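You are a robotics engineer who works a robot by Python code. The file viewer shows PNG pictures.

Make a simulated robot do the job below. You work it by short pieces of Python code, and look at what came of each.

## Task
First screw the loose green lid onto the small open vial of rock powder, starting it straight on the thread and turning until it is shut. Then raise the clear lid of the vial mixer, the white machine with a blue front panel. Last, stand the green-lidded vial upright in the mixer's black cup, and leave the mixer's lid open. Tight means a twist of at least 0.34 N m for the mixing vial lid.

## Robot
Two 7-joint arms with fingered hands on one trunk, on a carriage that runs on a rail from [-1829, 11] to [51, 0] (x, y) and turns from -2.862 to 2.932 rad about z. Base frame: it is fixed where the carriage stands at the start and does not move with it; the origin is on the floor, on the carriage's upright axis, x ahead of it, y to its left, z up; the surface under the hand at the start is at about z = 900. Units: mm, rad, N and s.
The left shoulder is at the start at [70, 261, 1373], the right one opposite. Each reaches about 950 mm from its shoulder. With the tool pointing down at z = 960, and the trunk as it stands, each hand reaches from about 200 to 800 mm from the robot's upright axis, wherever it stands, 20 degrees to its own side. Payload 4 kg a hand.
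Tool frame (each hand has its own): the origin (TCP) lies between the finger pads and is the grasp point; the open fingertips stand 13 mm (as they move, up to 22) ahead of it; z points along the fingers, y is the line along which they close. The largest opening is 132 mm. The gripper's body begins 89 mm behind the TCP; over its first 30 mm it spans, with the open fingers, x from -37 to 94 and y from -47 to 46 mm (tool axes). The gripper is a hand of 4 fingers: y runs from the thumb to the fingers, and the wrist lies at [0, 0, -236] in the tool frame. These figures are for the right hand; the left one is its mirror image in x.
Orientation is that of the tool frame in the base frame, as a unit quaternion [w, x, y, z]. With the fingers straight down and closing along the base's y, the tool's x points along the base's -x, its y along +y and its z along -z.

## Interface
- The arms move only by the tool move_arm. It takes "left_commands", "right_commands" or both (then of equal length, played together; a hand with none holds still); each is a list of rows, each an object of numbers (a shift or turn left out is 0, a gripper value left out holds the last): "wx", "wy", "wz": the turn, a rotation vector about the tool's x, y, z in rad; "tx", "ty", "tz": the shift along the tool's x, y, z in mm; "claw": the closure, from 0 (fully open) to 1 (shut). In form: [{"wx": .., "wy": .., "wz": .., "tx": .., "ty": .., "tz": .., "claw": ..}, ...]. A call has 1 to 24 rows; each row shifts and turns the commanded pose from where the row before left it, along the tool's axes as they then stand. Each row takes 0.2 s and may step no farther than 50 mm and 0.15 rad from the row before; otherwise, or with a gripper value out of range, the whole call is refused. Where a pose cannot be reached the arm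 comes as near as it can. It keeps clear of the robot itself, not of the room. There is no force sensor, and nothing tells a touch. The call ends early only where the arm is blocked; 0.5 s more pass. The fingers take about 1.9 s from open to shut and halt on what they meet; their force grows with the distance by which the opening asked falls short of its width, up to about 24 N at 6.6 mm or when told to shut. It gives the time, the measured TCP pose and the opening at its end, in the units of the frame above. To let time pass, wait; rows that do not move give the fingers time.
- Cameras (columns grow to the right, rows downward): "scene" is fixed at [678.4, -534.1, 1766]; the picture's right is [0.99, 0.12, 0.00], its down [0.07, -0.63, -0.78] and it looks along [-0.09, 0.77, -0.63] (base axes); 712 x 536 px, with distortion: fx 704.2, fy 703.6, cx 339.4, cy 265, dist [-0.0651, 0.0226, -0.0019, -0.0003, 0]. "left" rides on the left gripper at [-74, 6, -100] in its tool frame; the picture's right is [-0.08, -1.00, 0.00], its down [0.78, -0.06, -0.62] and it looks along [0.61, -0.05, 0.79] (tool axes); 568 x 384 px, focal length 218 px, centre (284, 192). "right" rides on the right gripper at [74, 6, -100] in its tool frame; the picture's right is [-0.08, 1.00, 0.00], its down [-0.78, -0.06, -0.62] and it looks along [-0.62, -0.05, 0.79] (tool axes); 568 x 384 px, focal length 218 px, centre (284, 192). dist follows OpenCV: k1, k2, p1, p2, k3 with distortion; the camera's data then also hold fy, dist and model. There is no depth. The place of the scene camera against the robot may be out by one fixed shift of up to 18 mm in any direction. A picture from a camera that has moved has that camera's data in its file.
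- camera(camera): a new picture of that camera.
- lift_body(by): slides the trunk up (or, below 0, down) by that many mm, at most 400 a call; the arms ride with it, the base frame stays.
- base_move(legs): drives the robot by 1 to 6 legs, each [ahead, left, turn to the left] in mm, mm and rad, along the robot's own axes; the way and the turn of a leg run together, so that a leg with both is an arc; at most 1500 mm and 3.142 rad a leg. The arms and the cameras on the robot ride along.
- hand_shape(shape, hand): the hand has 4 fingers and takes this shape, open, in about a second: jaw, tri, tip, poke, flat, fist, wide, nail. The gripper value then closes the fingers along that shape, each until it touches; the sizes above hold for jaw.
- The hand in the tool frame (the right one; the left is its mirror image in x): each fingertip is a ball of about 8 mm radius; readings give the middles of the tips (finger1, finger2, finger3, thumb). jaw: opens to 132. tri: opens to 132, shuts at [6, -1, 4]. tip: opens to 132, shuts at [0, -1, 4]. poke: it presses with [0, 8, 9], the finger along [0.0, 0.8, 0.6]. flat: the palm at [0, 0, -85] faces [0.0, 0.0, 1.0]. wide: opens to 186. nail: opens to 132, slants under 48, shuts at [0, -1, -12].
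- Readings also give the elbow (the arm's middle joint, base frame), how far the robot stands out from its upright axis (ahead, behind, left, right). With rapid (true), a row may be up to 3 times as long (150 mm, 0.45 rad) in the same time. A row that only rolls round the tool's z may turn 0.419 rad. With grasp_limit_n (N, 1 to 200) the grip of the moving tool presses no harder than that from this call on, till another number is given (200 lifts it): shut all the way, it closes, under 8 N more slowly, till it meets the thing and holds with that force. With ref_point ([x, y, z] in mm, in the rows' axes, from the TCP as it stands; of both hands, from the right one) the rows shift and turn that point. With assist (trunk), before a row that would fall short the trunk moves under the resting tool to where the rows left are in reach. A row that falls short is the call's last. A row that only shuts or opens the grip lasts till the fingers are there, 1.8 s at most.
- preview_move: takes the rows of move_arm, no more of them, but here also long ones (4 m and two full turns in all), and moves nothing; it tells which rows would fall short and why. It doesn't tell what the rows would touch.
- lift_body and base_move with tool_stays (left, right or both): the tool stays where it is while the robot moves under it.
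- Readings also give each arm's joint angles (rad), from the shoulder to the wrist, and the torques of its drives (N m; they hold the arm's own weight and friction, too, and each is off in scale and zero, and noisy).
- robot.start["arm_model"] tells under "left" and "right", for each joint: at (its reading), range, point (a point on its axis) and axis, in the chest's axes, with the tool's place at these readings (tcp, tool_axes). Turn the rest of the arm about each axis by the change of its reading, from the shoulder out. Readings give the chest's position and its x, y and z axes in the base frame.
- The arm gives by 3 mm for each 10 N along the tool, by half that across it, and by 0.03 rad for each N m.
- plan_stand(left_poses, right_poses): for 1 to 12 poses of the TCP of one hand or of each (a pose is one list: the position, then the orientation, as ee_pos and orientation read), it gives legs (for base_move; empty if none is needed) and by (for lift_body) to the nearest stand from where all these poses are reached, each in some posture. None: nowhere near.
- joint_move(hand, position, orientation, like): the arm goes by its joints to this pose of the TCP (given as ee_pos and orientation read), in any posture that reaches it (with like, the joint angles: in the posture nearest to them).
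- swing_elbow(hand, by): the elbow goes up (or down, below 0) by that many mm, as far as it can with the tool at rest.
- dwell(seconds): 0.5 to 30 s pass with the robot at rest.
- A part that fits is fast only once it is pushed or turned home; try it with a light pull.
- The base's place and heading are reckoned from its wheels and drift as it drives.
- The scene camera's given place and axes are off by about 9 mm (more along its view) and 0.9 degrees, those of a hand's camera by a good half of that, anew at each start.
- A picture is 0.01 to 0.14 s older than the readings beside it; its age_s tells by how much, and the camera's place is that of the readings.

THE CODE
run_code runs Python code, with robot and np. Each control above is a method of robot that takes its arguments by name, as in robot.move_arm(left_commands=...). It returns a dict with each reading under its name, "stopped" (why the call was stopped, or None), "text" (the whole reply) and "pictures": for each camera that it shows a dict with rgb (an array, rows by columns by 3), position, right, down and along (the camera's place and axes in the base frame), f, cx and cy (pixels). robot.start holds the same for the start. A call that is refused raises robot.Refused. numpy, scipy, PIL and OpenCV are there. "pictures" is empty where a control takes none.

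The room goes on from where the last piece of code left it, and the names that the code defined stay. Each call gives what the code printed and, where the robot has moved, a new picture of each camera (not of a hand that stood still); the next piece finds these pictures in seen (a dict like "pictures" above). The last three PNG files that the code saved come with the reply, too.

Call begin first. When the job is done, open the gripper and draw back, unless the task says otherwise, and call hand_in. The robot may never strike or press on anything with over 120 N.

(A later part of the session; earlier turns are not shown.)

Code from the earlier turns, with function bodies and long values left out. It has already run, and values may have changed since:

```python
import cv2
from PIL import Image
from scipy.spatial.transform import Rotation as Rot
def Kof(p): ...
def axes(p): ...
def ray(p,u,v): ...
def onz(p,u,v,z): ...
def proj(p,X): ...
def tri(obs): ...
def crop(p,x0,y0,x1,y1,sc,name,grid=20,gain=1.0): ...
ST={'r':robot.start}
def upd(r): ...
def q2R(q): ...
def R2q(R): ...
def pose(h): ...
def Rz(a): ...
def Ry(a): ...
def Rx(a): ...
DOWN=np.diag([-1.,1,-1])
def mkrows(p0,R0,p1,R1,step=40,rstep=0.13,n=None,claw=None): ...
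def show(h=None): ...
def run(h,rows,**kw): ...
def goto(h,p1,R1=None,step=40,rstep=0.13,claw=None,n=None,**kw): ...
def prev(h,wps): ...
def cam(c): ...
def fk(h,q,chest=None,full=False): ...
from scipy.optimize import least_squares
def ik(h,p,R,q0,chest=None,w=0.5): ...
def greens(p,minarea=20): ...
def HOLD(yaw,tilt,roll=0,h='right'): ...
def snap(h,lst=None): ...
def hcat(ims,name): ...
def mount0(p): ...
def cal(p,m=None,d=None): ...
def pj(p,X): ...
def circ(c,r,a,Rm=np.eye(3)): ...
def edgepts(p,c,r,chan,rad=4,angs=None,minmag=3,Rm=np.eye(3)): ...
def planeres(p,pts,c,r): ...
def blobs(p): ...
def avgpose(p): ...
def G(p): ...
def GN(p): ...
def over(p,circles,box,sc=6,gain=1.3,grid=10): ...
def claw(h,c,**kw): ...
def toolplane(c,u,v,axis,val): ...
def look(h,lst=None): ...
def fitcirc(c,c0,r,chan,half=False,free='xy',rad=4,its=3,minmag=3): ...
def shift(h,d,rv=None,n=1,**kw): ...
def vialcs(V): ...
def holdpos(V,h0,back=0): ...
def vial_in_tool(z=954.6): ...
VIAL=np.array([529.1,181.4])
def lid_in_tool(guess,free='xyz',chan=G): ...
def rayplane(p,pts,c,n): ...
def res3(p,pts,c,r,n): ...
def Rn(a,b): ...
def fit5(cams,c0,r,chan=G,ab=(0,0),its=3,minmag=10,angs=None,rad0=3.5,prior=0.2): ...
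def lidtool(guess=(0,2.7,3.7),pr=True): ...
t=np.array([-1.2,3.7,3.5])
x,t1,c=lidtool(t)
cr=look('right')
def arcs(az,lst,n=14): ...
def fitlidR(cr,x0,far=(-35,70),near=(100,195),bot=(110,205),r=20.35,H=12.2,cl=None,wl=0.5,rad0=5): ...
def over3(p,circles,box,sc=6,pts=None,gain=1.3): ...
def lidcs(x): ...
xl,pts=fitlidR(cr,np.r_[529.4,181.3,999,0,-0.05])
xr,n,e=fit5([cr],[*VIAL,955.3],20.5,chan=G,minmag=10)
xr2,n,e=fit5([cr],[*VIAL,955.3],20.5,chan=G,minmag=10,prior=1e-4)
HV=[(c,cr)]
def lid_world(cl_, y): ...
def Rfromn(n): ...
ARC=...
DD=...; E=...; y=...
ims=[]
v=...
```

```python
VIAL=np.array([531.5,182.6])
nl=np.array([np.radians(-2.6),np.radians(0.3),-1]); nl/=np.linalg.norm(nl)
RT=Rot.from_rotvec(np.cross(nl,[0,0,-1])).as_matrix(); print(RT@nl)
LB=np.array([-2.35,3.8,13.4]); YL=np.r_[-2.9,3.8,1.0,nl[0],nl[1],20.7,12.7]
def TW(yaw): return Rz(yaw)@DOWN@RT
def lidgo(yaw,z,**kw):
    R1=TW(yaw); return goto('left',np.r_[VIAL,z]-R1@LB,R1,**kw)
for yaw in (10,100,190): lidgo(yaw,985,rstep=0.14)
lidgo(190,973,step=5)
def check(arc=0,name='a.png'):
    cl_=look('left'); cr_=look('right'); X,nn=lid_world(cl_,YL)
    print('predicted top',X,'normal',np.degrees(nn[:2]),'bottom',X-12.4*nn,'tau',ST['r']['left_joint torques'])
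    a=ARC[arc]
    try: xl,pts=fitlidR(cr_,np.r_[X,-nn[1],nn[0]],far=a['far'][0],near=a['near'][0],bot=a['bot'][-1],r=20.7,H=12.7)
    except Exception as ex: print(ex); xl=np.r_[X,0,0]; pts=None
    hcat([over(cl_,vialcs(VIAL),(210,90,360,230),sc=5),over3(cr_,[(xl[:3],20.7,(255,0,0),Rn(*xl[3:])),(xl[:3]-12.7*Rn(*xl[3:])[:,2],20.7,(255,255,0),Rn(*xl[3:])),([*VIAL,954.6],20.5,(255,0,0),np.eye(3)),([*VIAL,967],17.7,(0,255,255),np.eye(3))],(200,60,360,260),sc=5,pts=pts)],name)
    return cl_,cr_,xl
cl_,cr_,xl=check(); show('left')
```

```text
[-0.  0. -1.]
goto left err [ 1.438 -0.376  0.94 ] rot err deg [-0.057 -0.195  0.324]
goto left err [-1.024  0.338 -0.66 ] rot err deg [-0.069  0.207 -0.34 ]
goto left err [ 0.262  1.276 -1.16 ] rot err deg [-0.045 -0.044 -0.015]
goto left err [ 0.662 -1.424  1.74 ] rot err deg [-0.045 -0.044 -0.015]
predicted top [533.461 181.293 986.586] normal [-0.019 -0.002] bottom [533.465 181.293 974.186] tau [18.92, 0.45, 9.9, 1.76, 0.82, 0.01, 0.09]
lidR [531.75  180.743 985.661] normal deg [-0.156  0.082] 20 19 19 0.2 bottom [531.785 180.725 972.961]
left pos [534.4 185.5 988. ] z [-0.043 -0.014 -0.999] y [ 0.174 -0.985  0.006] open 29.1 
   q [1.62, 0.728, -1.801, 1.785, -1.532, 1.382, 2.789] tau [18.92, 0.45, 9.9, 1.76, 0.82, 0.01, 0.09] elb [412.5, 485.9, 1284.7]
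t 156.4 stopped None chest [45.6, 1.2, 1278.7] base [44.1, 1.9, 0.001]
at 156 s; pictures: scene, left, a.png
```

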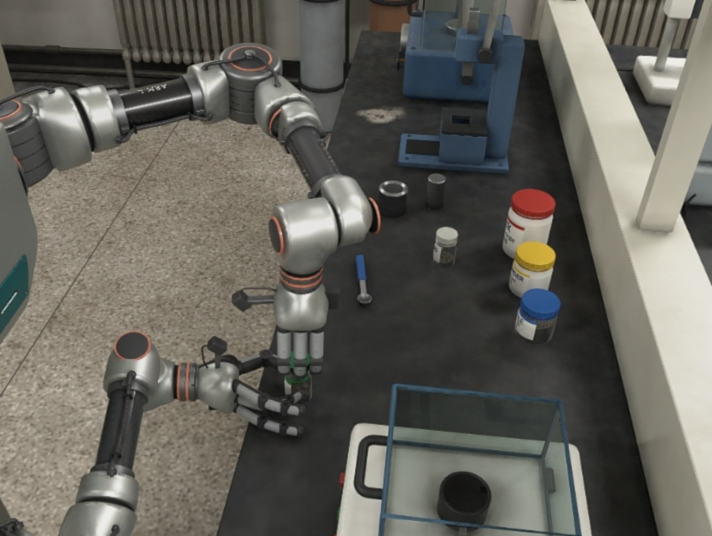

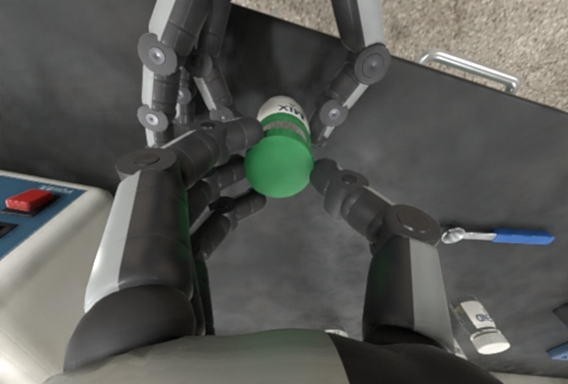

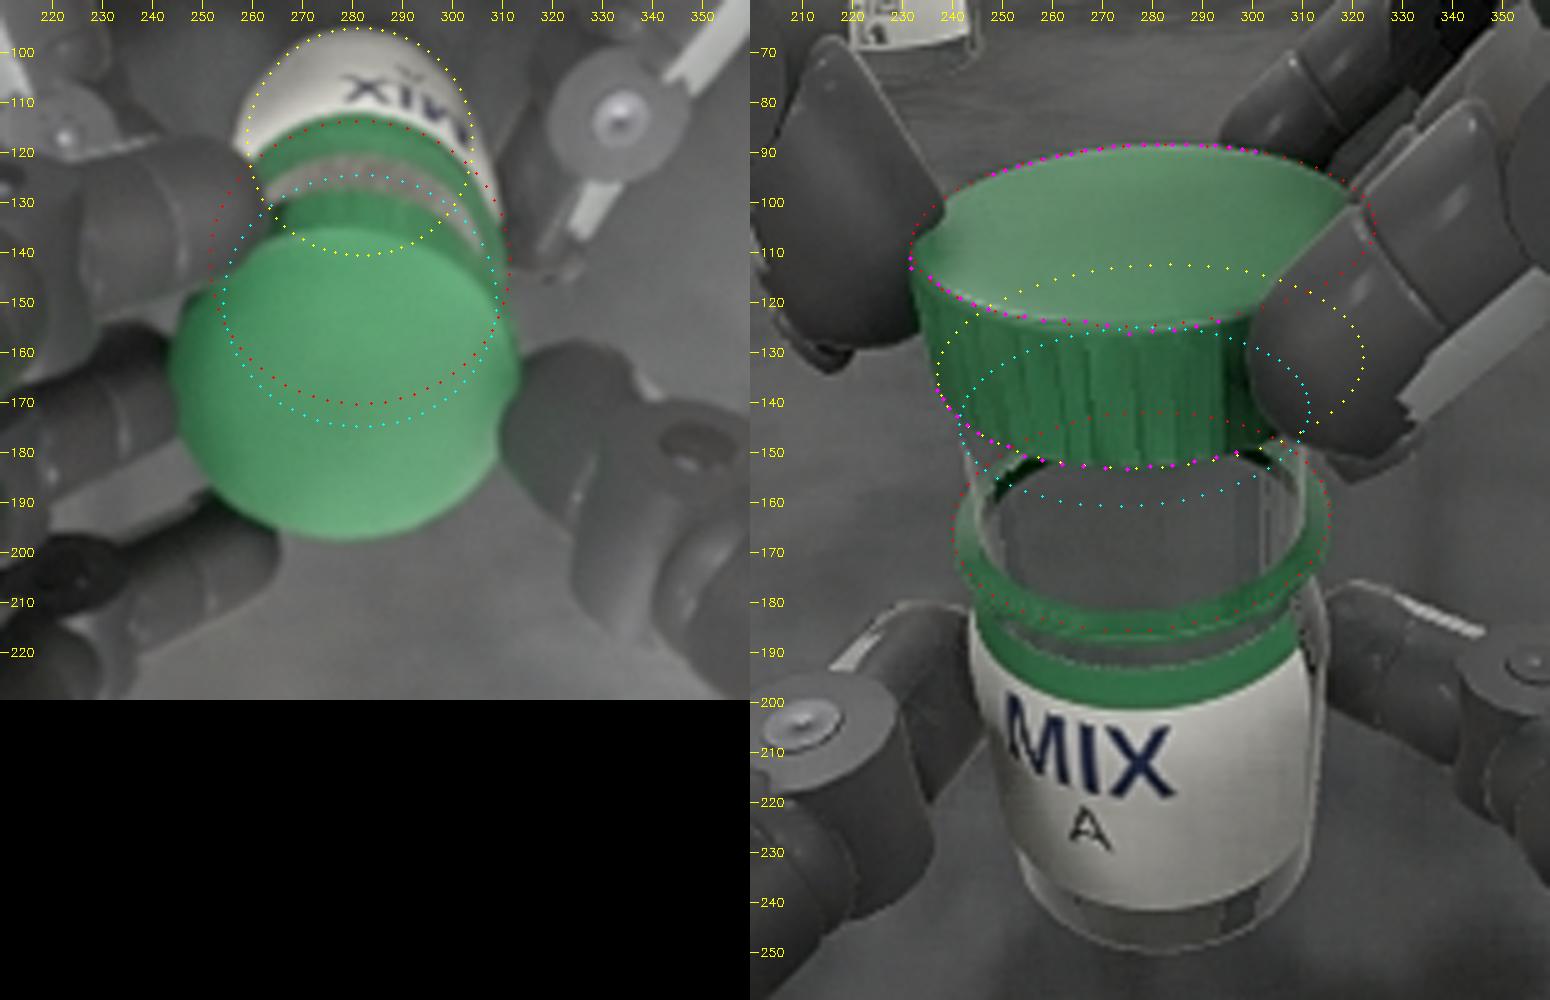

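```python
shift('left',[-1.6,1.4,-3.5],n=3)
cl_,cr_,xl=check()
xr2,n,e=fit5([cr_],[530.8,182.2,954.6],20.5,chan=G,minmag=5,prior=1e-4,angs=[np.radians(12+np.linspace(70,290,50))]); print('ring',xr2[:3],n,e)
```

```text
predicted top [531.02  182.97  981.693] normal [-0.03  -0.018] bottom [531.027 182.974 969.293] tau [18.48, 0.11, 9.65, 1.49, 0.8, -0.05, 0.04]
lidR [529.442 182.386 981.807] normal deg [ 0.054 -0.219] 20 20 18 0.19 bottom [529.43  182.434 969.107]
ring [528.973 181.955 955.186] [29] 0.2602201815814664
at 157 s; pictures: scene, left, a.png
```

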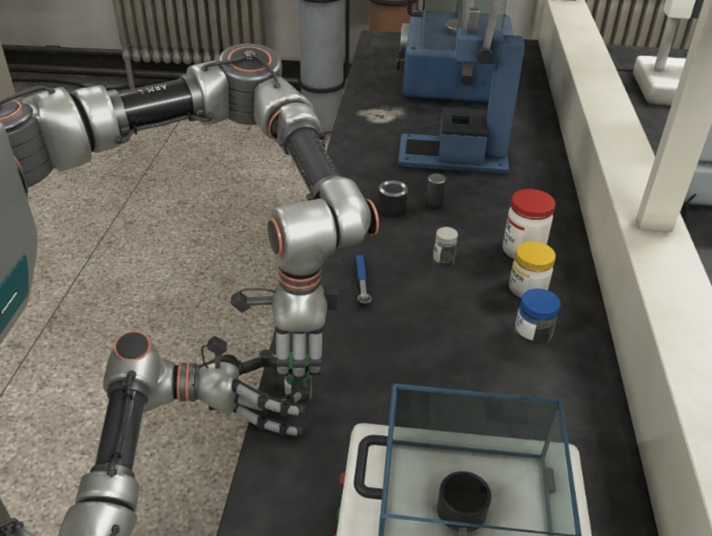

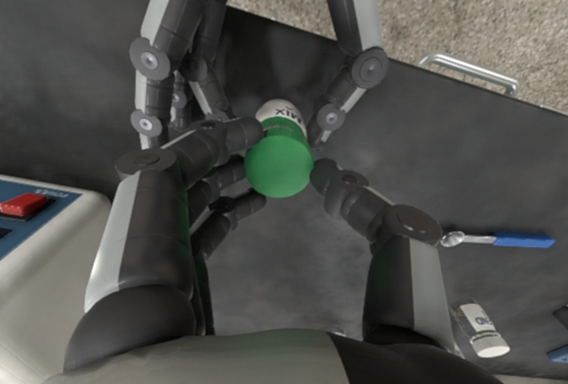

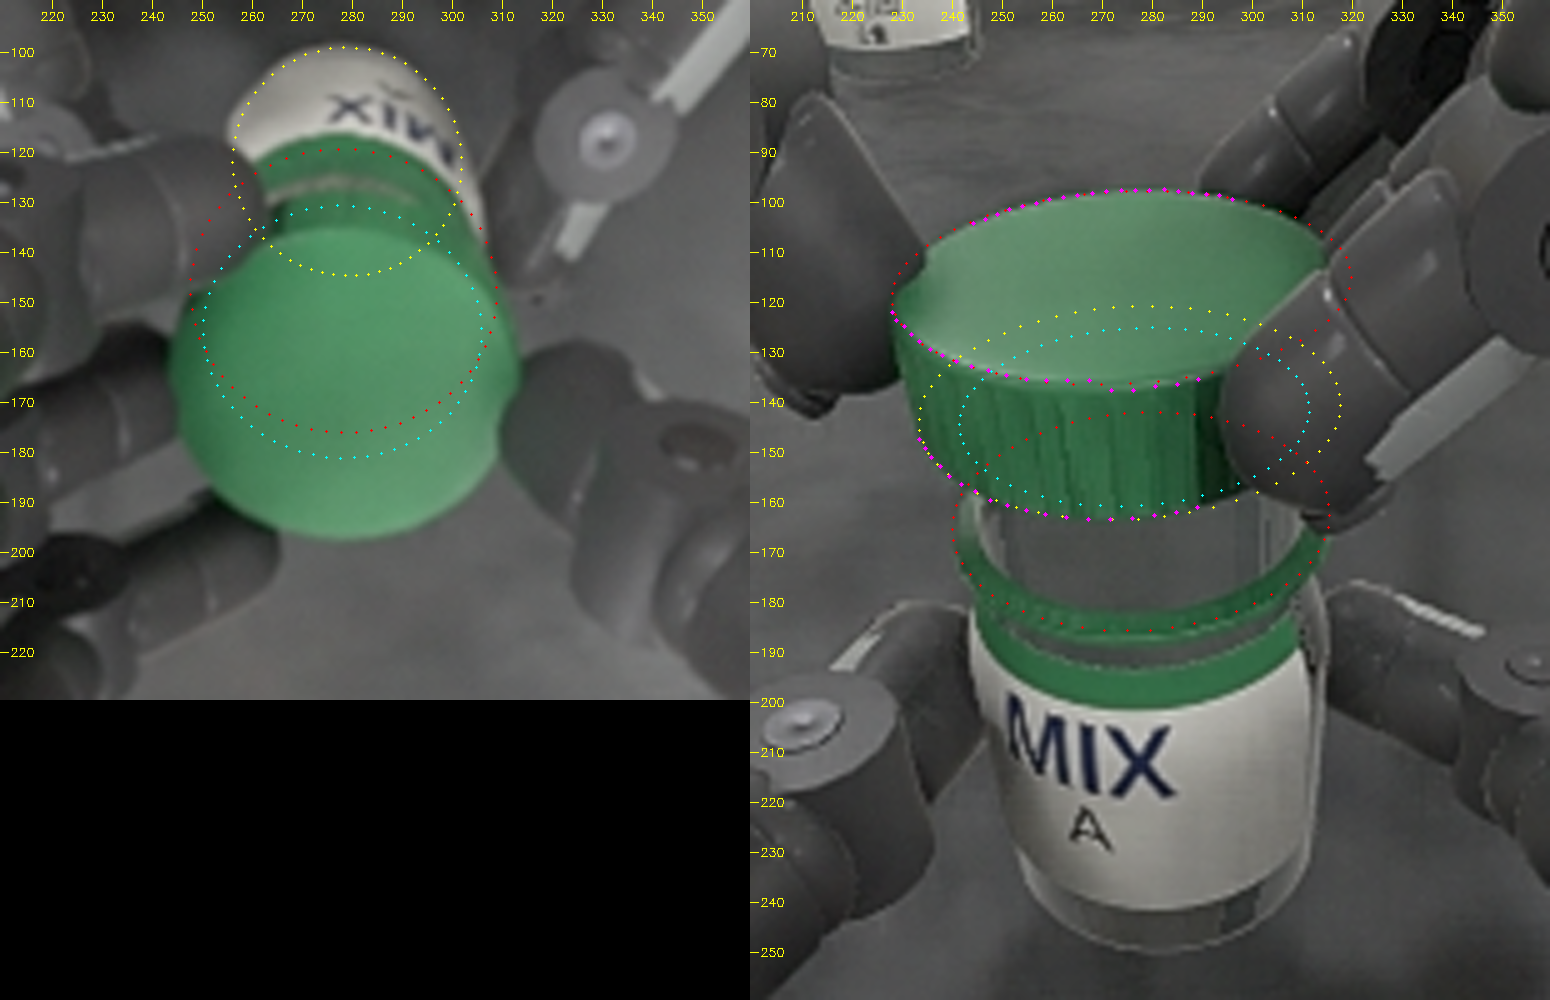

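```python
def meas(arc=0):
    cl_=look('left'); cr_=look('right'); X,nn=lid_world(cl_,YL); a=ARC[arc]
    print('hand says top',X,'tau',ST['r']['left_joint torques'],'| rtau',ST['r']['right_joint torques'][:4])
    xl,pts=fitlidR(cr_,np.r_[X,-nn[1],nn[0]],far=a['far'][0],near=a['near'][0],bot=a['bot'][-1],r=20.7,H=12.7)
    return xl
shift('left',[0.4,-0.3,-2]); xl=meas()
t0=ST['r']['left_joint torques'][0]
for i in range(5):
    shift('left',[0,0,-1.5]); xl=meas()
    if ST['r']['left_joint torques'][0]<t0-1.8: break
cl_,cr_,xl=check()
```

```text
hand says top [530.424 183.959 979.965] tau [18.27, 0.21, 9.74, 1.64, 0.85, -0.02, 0.05] | rtau [13.06, -10.63, 5.84, 7.38]
lidR [529.751 182.671 979.77 ] normal deg [ 0.031 -0.267] 20 19 19 0.19 bottom [529.745 182.73  967.07 ]
hand says top [531.064 182.905 978.035] tau [18.64, 0.16, 9.7, 1.69, 0.83, 0.03, 0.04] | rtau [13.12, -10.34, 5.73, 6.94]
lidR [529.412 182.528 978.921] normal deg [0.121 0.159] 20 20 18 0.11 bottom [529.385 182.493 966.221]
hand says top [530.319 182.811 977.262] tau [18.56, 0.23, 9.69, 1.83, 0.81, 0.0, 0.08] | rtau [13.24, -10.47, 6.17, 7.42]
lidR [530.005 182.663 976.319] normal deg [-0.334 -0.569] 20 19 18 0.2 bottom [530.079 182.789 963.619]
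hand says top [530.119 182.205 975.208] tau [18.39, 0.39, 9.44, 1.71, 0.78, 0.17, 0.06] | rtau [13.12, -10.93, 5.56, 7.96]
lidR [529.702 182.232 975.692] normal deg [ 0.095 -0.388] 20 19 18 0.18 bottom [529.681 182.318 962.992]
hand says top [531.321 182.944 973.662] tau [17.96, 0.44, 9.2, 1.79, 0.84, 0.25, 0.03] | rtau [13.0, -9.35, 6.14, 6.58]
lidR [530.006 182.138 974.364] normal deg [ 0.033 -0.337] 20 19 18 0.2 bottom [529.998 182.212 961.665]
hand says top [531.375 182.743 973.264] tau [17.25, 0.54, 8.71, 1.92, 0.77, 0.1, 0.02] | rtau [12.81, -9.75, 6.31, 7.42]
lidR [530.053 181.76  974.282] normal deg [ 0.21  -0.543] 20 20 17 0.2 bottom [530.006 181.881 961.583]
predicted top [531.375 182.743 973.264] normal [0.017 0.03 ] bottom [531.371 182.736 960.864] tau [17.25, 0.54, 8.71, 1.92, 0.77, 0.1, 0.02]
lidR [529.975 181.76  974.329] normal deg [ 0.256 -0.619] 20 20 17 0.2 bottom [529.919 181.897 961.63 ]
at 161 s; pictures: scene, left, a.png
```

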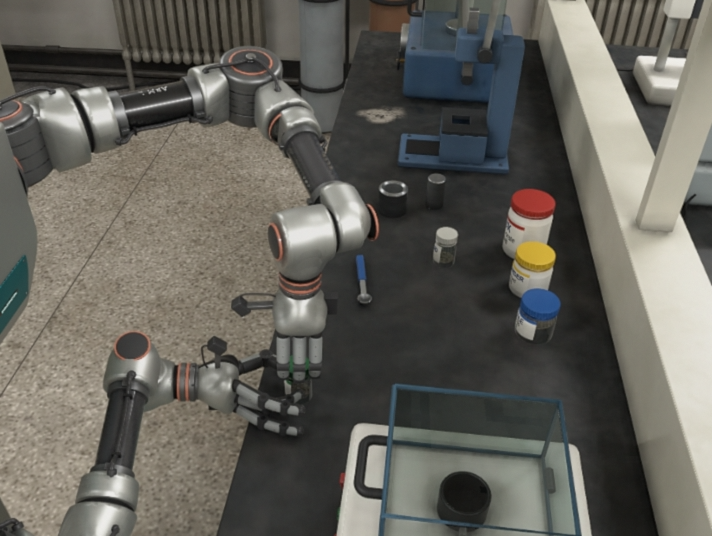

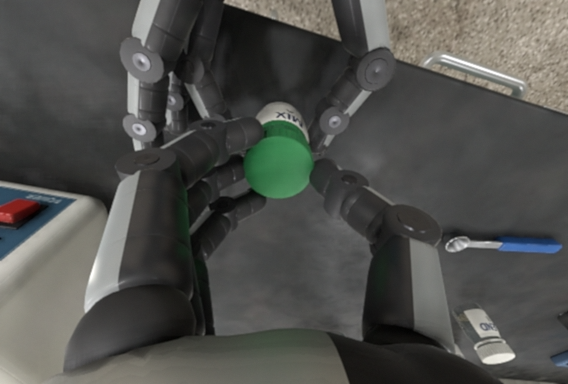

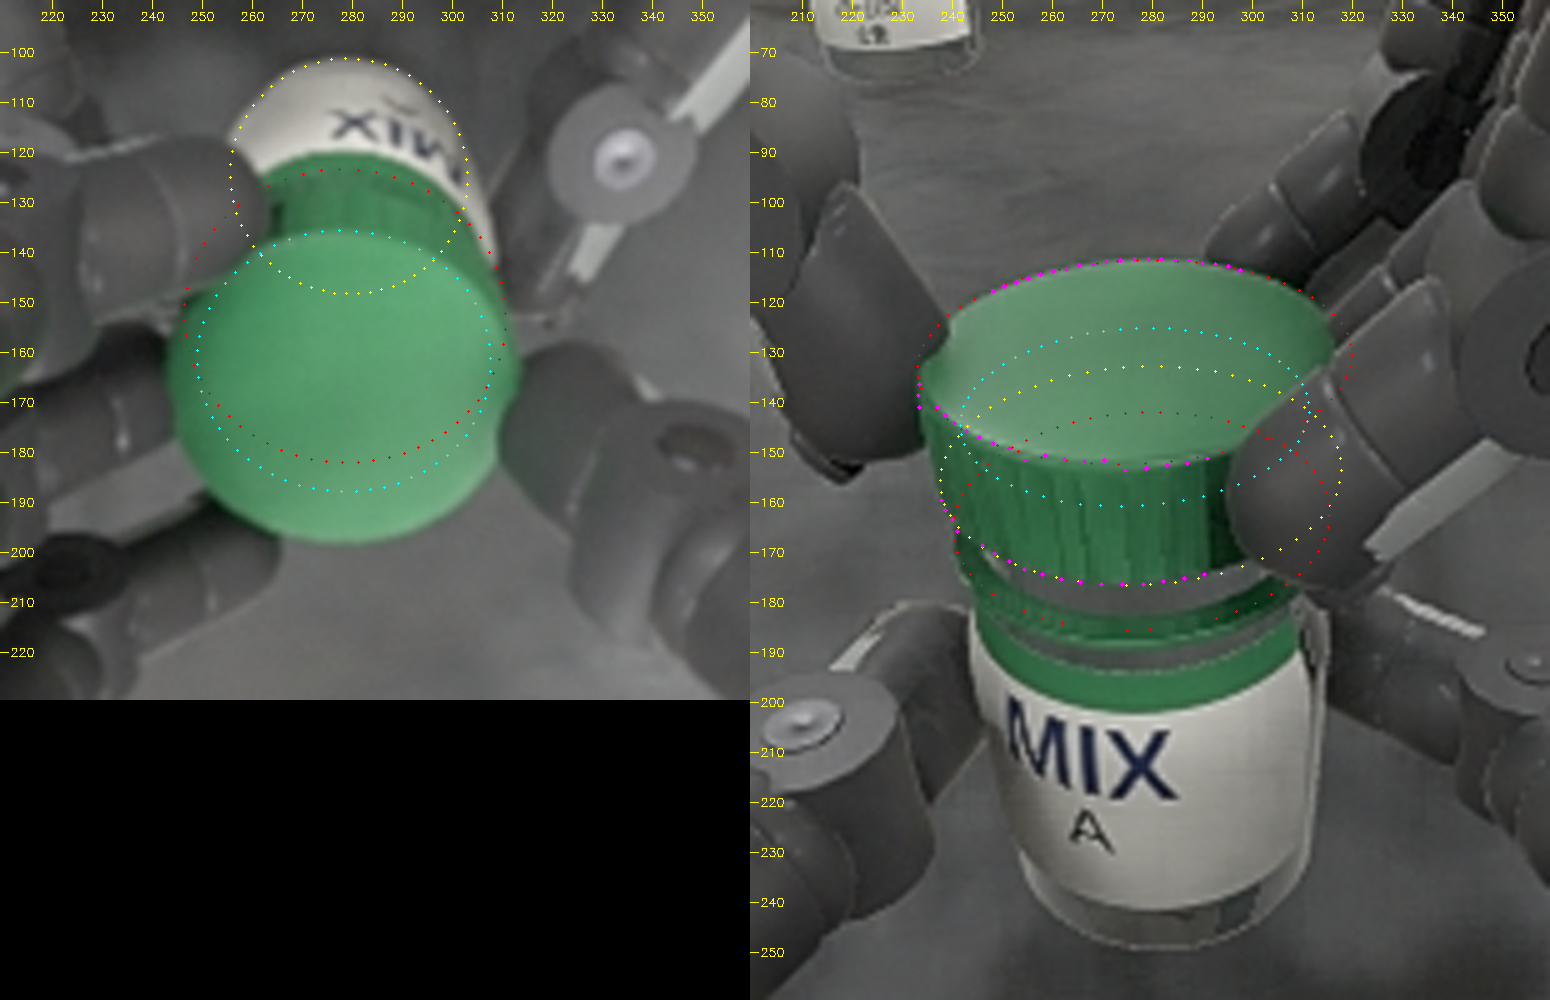

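```python
AX=-nl.copy(); REF=np.array([-2.65,3.8,6.5])
def yawof(h='left'):
    R=pose(h)[1]; return np.degrees(np.arctan2(-R[0,1],R[1,1]))
def turn(deg,down=0,per=5.0):
    n=max(1,int(round(abs(deg)/per))); w=AX*np.radians(deg)/n; d=AX*down/n
    rows=[dict(wx=float(w[0]),wy=float(w[1]),wz=float(w[2]),tx=float(d[0]),ty=float(d[1]),tz=float(d[2])) for _ in range(n)]
    r=run('left',rows,ref_point=REF.tolist())
    p,R=pose('left'); print('yaw %.1f'%yawof(),'ref',p+R@REF,'q7',r['left_joint angles'][6],'tau',r['left_joint torques'],'tips',r['left_fingertips'],'open',r['left_opening'],r['right_opening'])
FR=[]
def frame():
    cr_=look('right'); cl_=look('left'); FR.append((cl_,cr_)); return cr_
def strip(fr,name='a.png'):
    hcat([np.vstack([over(cr_,[([530.8,182.2,954.6],20.5,(255,0,0))],(215,95,345,255),sc=3),over(cl_,[],(215,95,345,215),sc=3)]) for cl_,cr_ in fr],name)
shift('left',[0,0,-0.8]); frame()
for k in range(3):
    turn(30,0.25); frame()
strip(FR[-4:])
```

```text
yaw 160.1 ref [530.794 182.939 966.753] q7 2.279 tau [17.16, 0.7, 9.07, 2.02, 0.88, 0.14, -0.03] tips [[-22.9, 21.1, 5.3], [0.0, 29.6, 4.9], [22.9, 16.7, 4.4], [0.5, -21.7, 3.8]] open 27.6 36.3
yaw 130.1 ref [531.078 182.508 967.842] q7 1.78 tau [17.08, -0.03, 8.76, 1.99, 0.74, 0.09, 0.03] tips [[-22.9, 21.1, 5.3], [0.0, 29.6, 4.9], [22.9, 16.7, 4.4], [0.5, -21.7, 3.8]] open 27.5 36.3
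yaw 100.4 ref [531.802 182.324 966.252] q7 1.29 tau [17.64, 0.34, 8.27, 2.47, 0.8, 0.41, 0.05] tips [[-22.9, 21.1, 5.3], [0.0, 29.6, 4.9], [22.9, 16.7, 4.4], [-0.1, -21.8, 2.7]] open 28.2 36.3
at 166 s; pictures: scene, left, a.png
```

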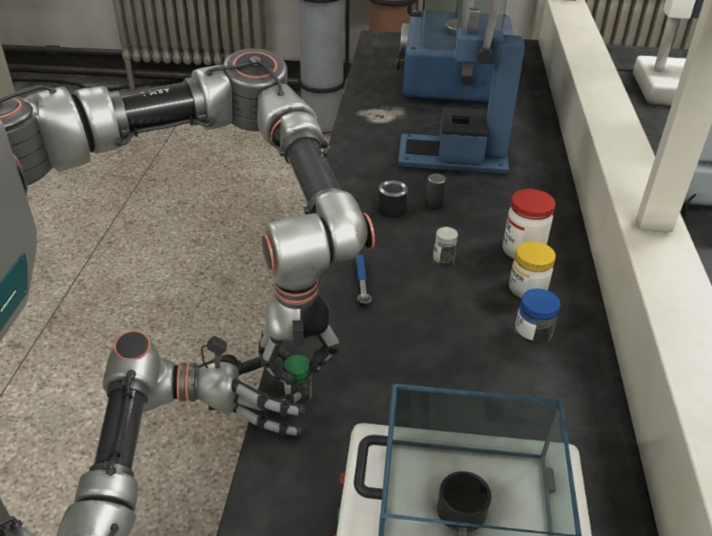

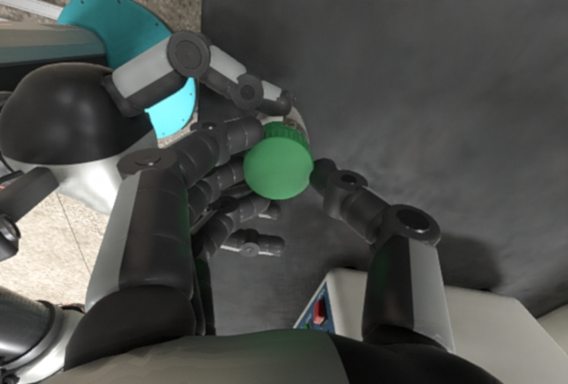

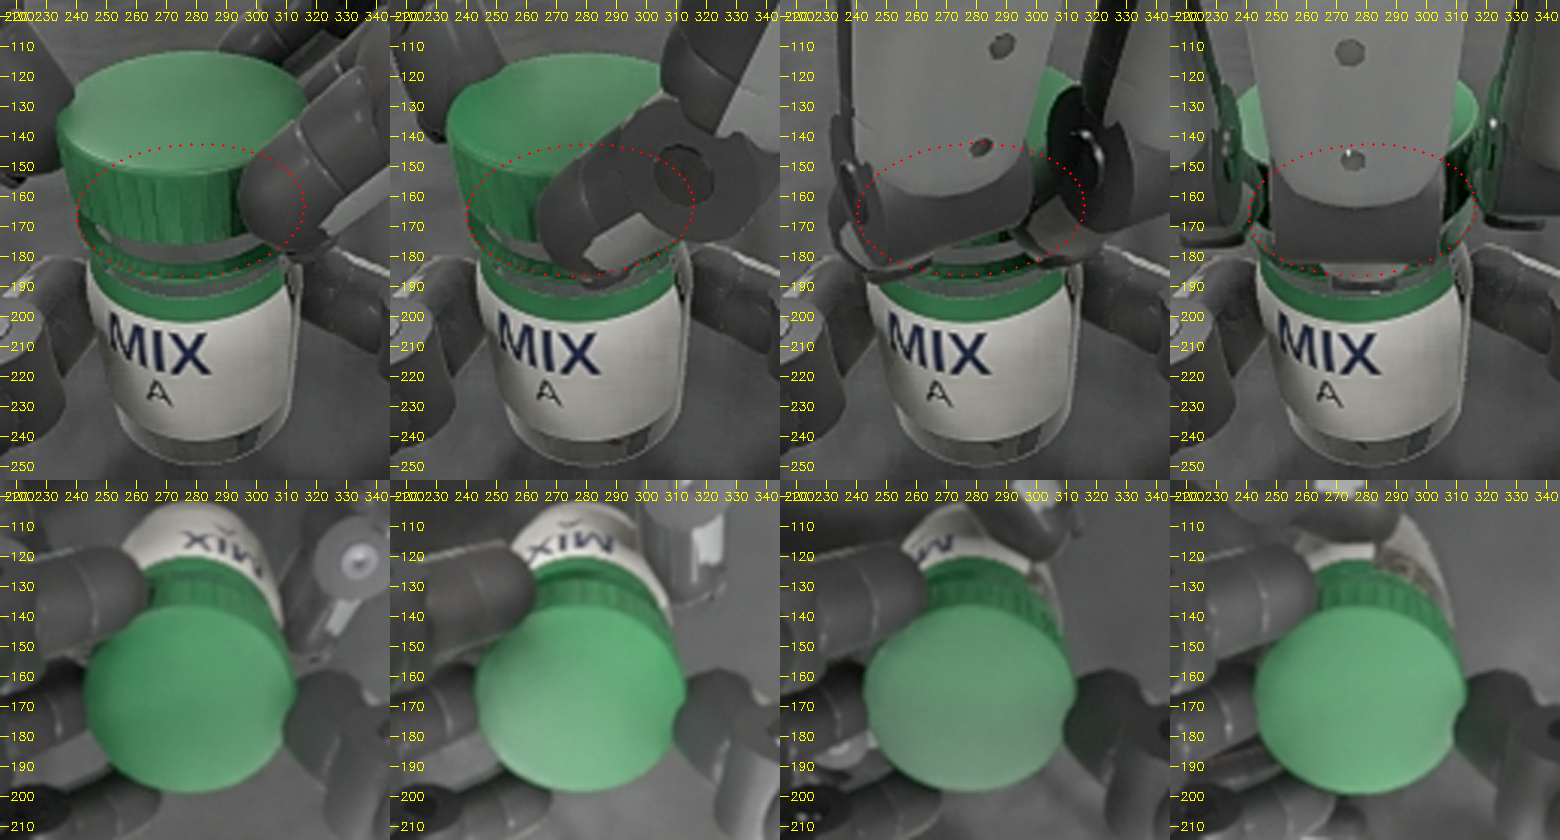

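```python
for k in range(3):
    turn(30,0.25); frame()
xl=meas(2)
strip(FR[-3:])
```

```text
yaw 70.2 ref [531.221 183.386 966.646] q7 0.794 tau [18.52, 0.59, 9.34, 1.72, 0.8, 0.47, -0.03] tips [[-22.9, 21.1, 5.3], [0.0, 29.6, 4.9], [22.9, 18.3, 4.9], [-0.2, -22.8, 3.1]] open 29.6 36.2
yaw 40.5 ref [531.379 182.373 966.582] q7 0.293 tau [18.03, 1.19, 9.31, 2.28, 0.72, 0.57, 0.03] tips [[-22.9, 21.1, 5.3], [0.0, 29.6, 4.9], [22.9, 18.3, 4.9], [-0.2, -22.8, 3.1]] open 29.3 36.2
yaw 10.3 ref [531.512 182.829 965.869] q7 -0.227 tau [18.38, 1.24, 9.41, 1.65, 0.77, 0.32, 0.06] tips [[-22.9, 21.1, 5.3], [0.0, 29.6, 4.9], [23.0, 17.5, 3.2], [1.0, -22.7, 4.0]] open 29.2 36.3
hand says top [532.027 183.231 971.432] tau [18.38, 1.24, 9.41, 1.65, 0.77, 0.32, 0.06] | rtau [13.14, -9.43, 6.6, 7.36]
lidR [532.677 182.807 970.96 ] normal deg [-0.472  0.257] 20 20 19 0.11 bottom [532.781 182.749 958.261]
at 171 s; pictures: scene, left, a.png
```

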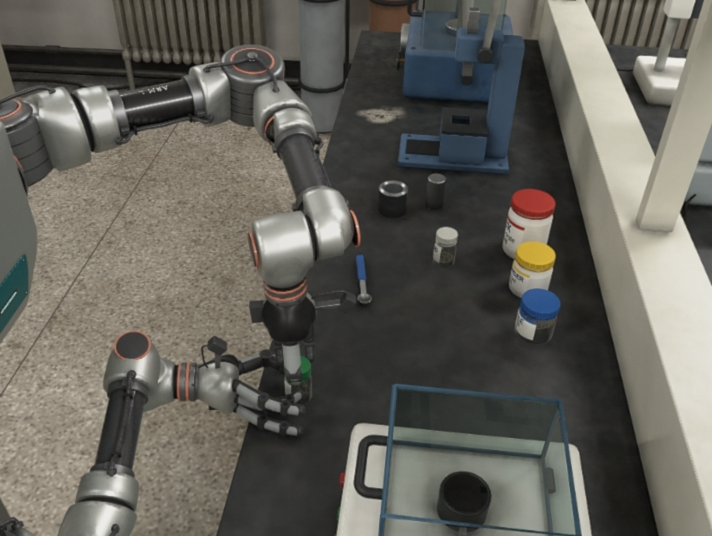

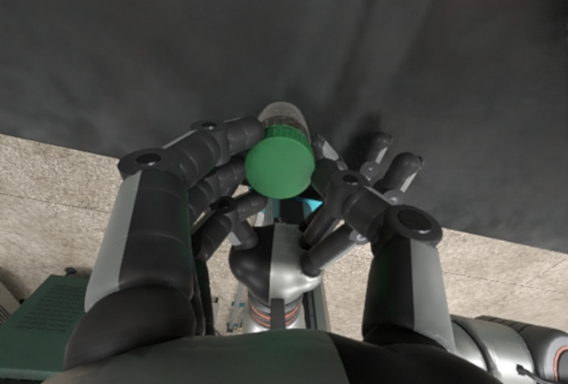

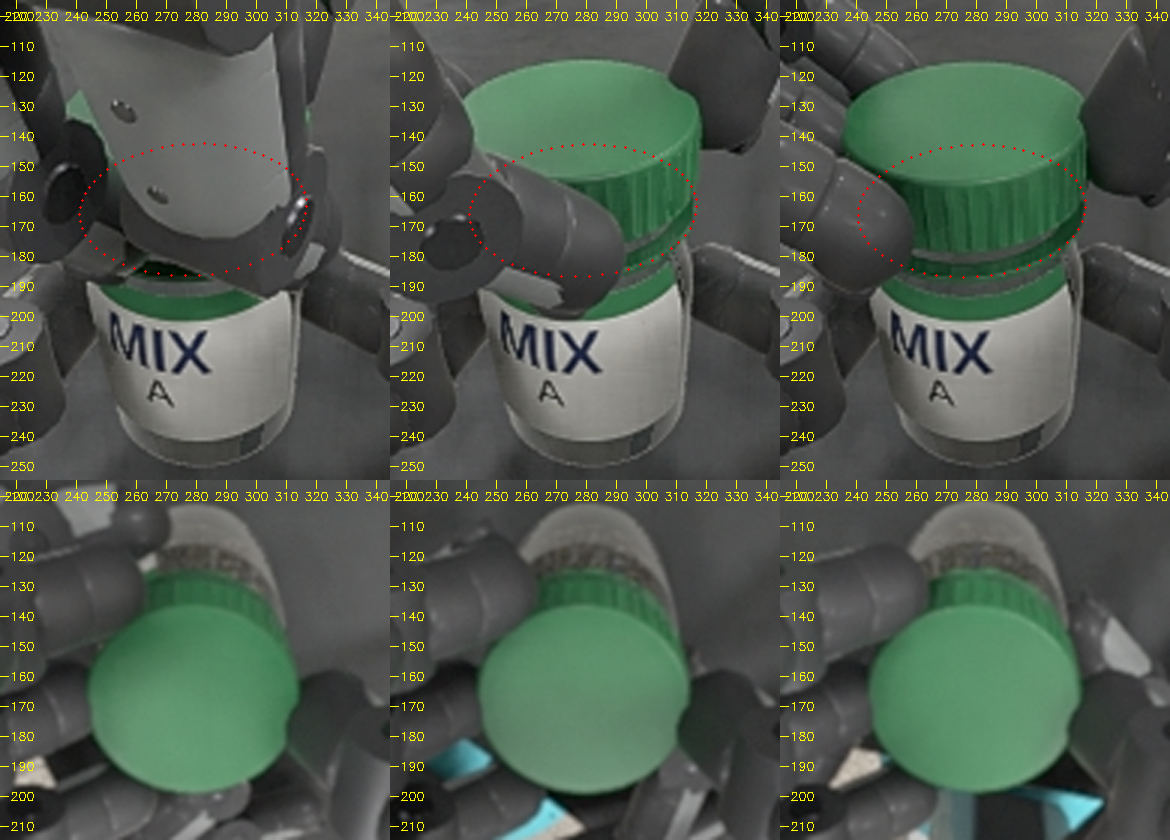

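```python
for k in range(4):
    turn(30,0.45); frame()
    if ST['r']['left_joint torques'][6]<-0.15: break
strip(FR[-4:])
```

```text
yaw -19.9 ref [531.692 181.029 967.271] q7 -0.764 tau [17.84, 1.33, 9.48, 1.69, 0.68, 0.21, 0.01] tips [[-22.9, 21.1, 5.3], [0.0, 29.6, 4.9], [23.2, 18.1, 3.5], [0.1, -22.8, 2.6]] open 28.8 36.3
yaw -49.5 ref [530.441 182.473 965.659] q7 -1.307 tau [17.77, 1.24, 9.06, 1.52, 0.52, 0.42, 0.05] tips [[-22.9, 21.1, 5.3], [0.1, 28.6, 5.1], [23.2, 18.1, 3.5], [-0.4, -22.6, 3.2]] open 29.3 36.3
yaw -79.8 ref [532.325 183.704 965.361] q7 -1.864 tau [17.81, -0.24, 9.83, 2.45, 0.93, -0.14, -0.3] tips [[-22.2, 21.7, 4.6], [0.1, 28.6, 5.1], [22.4, 16.8, 3.7], [-0.9, -22.1, 2.9]] open 28.5 36.2
at 176 s; pictures: scene, left, a.png
```

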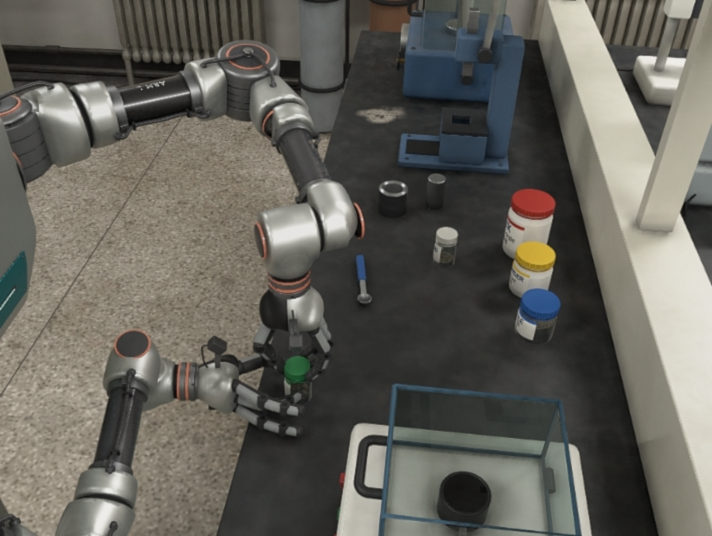

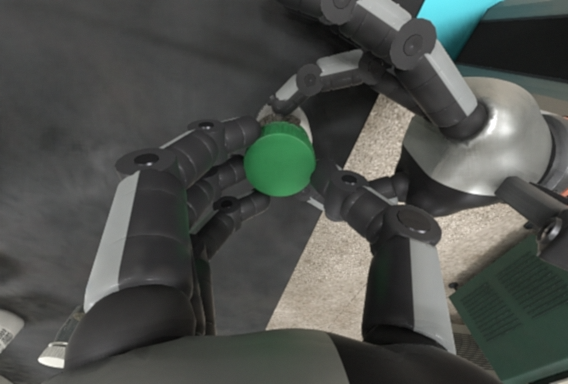

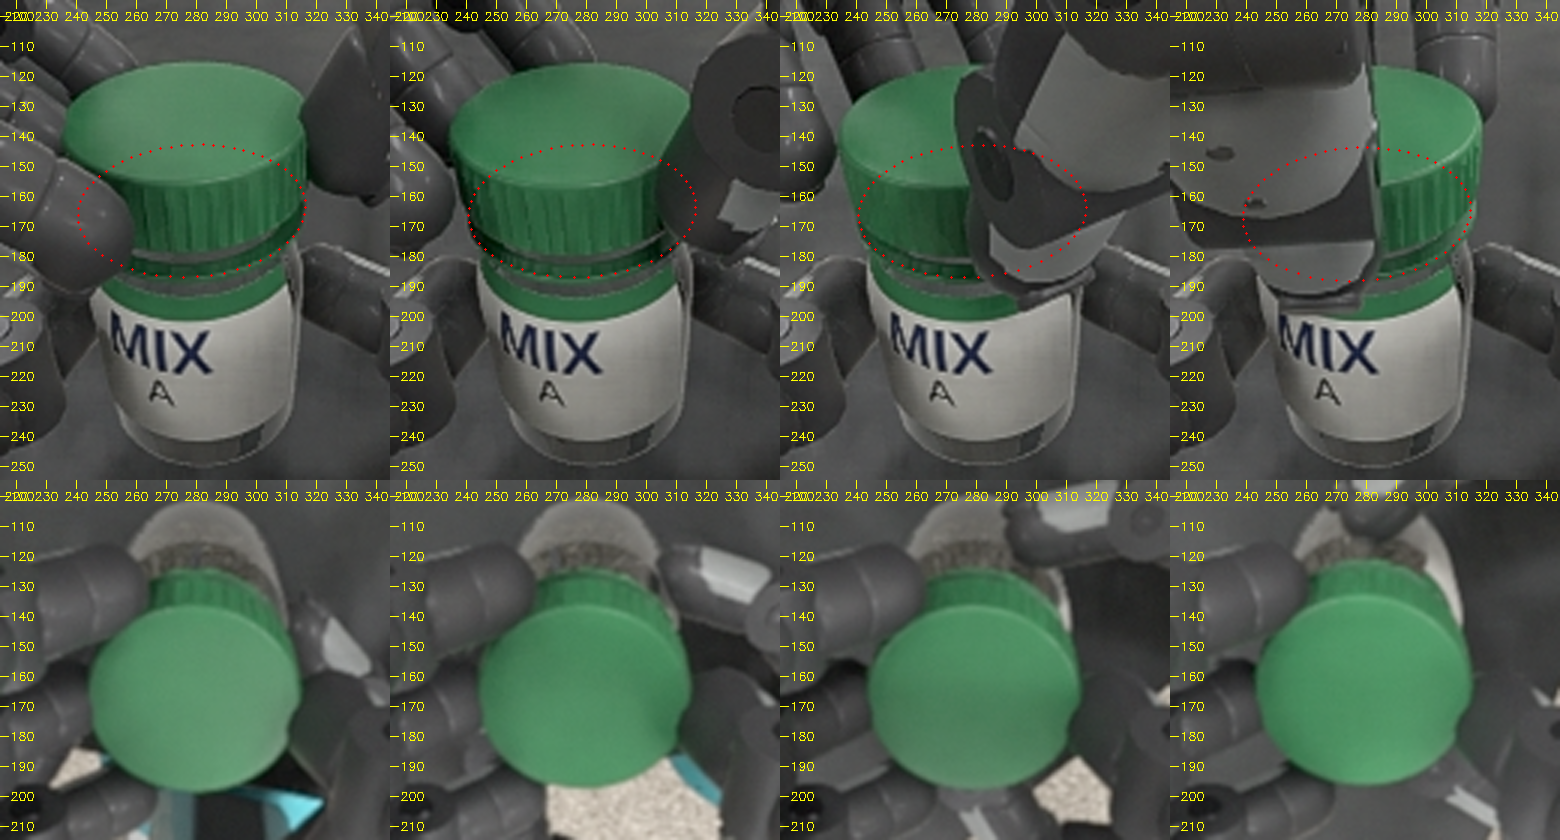

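```python
def taus(n=4):
    T=[]
    for i in range(n):
        r=upd(robot.dwell(seconds=0.5)); T.append(r['left_joint torques']+r['right_joint torques'])
    T=np.mean(T,0); print('   mean tau L',T[:7],'R',T[7:]); return T
taus(2)
run('left',[{'claw':1.0}],grasp_limit_n=200); taus(2); frame()
for k in range(3):
    turn(4,0.05,per=2); T=taus(2); frame()
    if T[6]<-0.52: break
strip(FR[-4:])
```

```text
mean tau L [18.035 -0.38   9.885  2.515  0.925 -0.225 -0.245] R [ 12.93  -11.17    5.35    7.38   -0.91   -0.805  -0.08 ]
   mean tau L [18.405 -0.255 10.175  2.46   0.88  -0.345 -0.27 ] R [ 12.795 -11.235   4.835   7.725  -0.8    -0.805  -0.08 ]
yaw -83.1 ref [532.262 183.456 965.142] q7 -1.932 tau [18.62, -0.95, 9.86, 3.08, 0.94, -0.59, -0.33] tips [[-22.2, 21.7, 4.6], [0.1, 28.6, 5.1], [23.3, 10.9, 1.4], [0.2, -20.5, 2.0]] open 27.1 36.2
   mean tau L [18.265 -0.8   10.2    2.8    0.995 -0.5   -0.345] R [ 12.315 -11.755   4.83    7.465  -0.735  -1.15   -0.1  ]
yaw -87.0 ref [532.295 183.681 965.147] q7 -2.002 tau [17.73, -0.19, 10.11, 2.77, 0.98, -0.37, -0.43] tips [[-22.2, 21.7, 4.6], [0.1, 28.6, 5.1], [23.3, 10.9, 1.4], [0.2, -20.5, 2.0]] open 27.1 36.2
   mean tau L [18.15  -0.45  10.     2.78   0.96  -0.345 -0.395] R [ 13.185 -10.91    4.51    7.55   -0.765  -0.93   -0.11 ]
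yaw -91.3 ref [531.772 182.692 964.541] q7 -2.079 tau [18.4, -0.46, 9.95, 3.02, 1.02, -0.58, -0.44] tips [[-22.2, 21.7, 4.6], [0.1, 28.6, 5.1], [23.3, 10.9, 1.4], [0.2, -20.5, 2.0]] open 27.1 36.5
   mean tau L [18.215 -0.89  10.195  2.93   1.07  -0.525 -0.455] R [ 13.18  -11.725   4.74    7.45   -0.715  -1.2    -0.12 ]
at 184 s; pictures: scene, left, a.png
```

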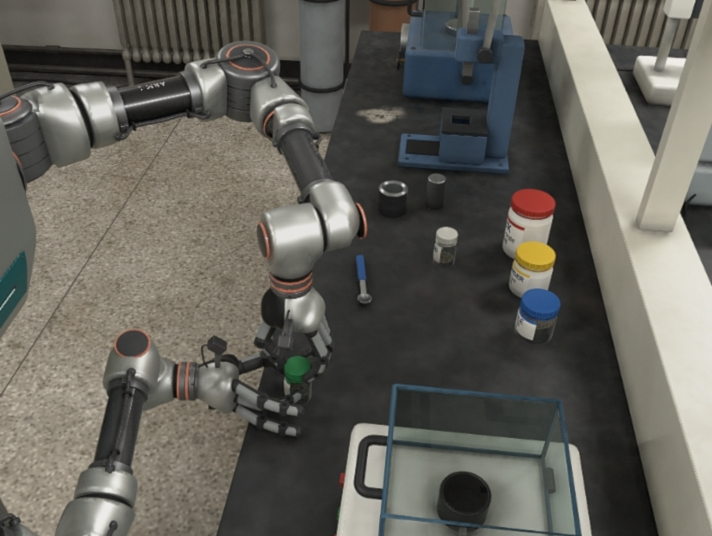

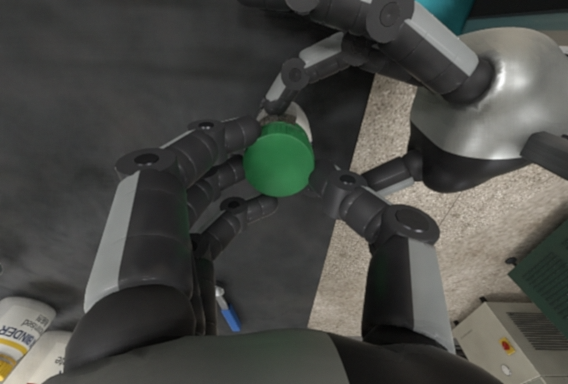

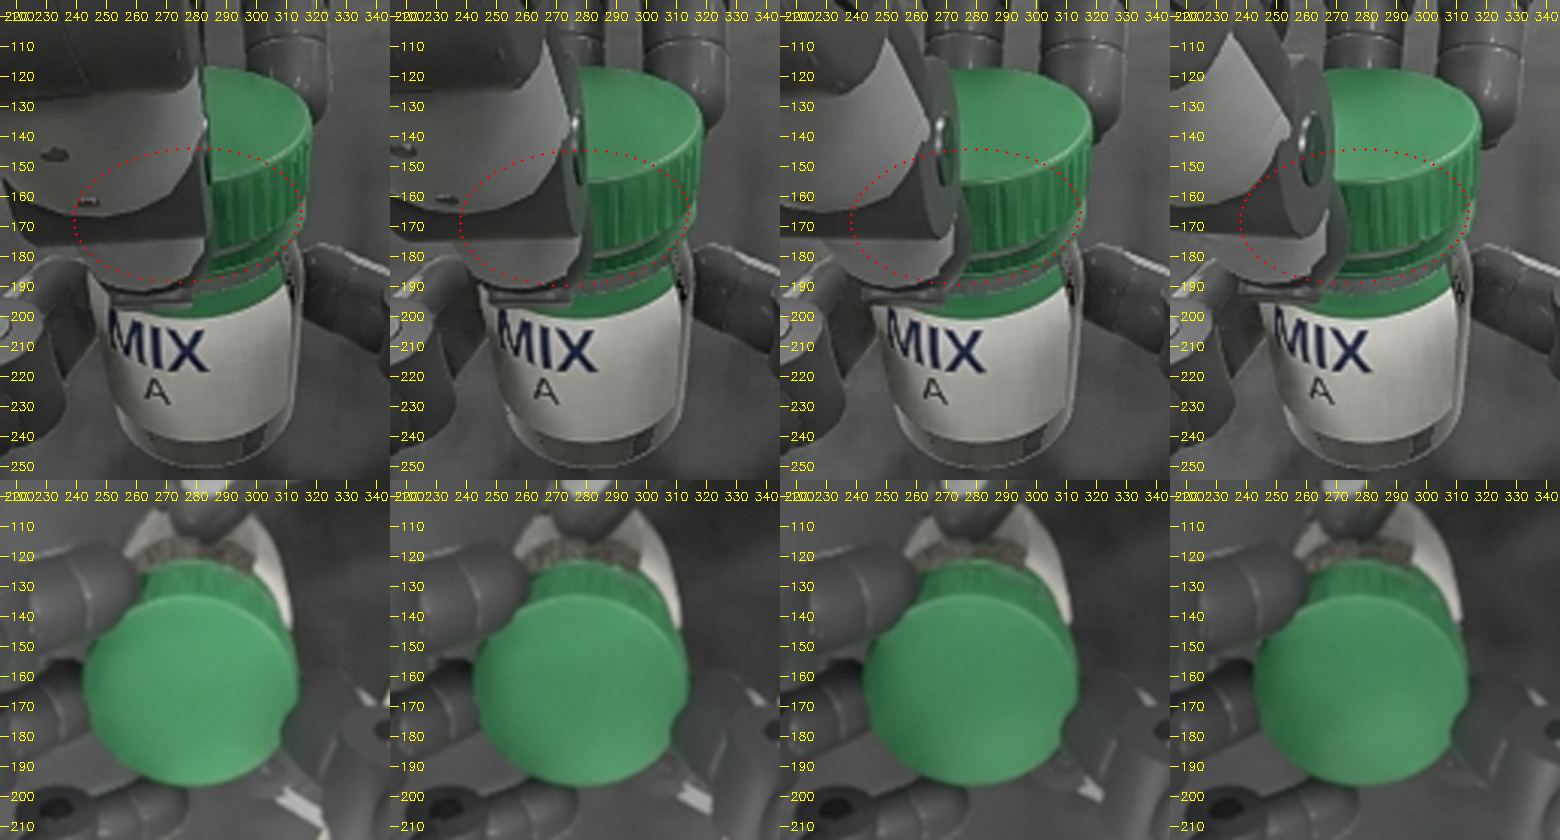

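```python
for k in range(2):
    turn(4,0.0,per=2); T=taus(2); frame()
    if T[6]<-0.53: break
strip(FR[-3:])
```

```text
yaw -95.1 ref [530.492 182.566 963.548] q7 -2.149 tau [17.63, -0.38, 10.28, 2.96, 1.04, -0.32, -0.5] tips [[-22.2, 21.7, 4.6], [0.1, 28.6, 5.1], [23.3, 10.9, 1.4], [0.2, -20.5, 2.0]] open 27.1 36.7
   mean tau L [18.155 -0.735 10.015  3.165  1.07  -0.385 -0.47 ] R [ 12.535 -11.6     5.05    7.375  -0.795  -1.18   -0.045]
yaw -98.8 ref [530.351 182.747 963.531] q7 -2.218 tau [17.51, -1.44, 10.1, 3.22, 1.3, -0.26, -0.55] tips [[-22.2, 21.7, 4.6], [0.1, 28.6, 5.1], [23.3, 10.9, 1.4], [0.2, -20.5, 2.0]] open 27.1 36.7
   mean tau L [17.81  -1.27   9.98   3.75   1.38  -0.435 -0.515] R [ 12.95  -11.86    4.87    7.3    -0.835  -1.38   -0.155]
at 187 s; pictures: scene, left, a.png
```

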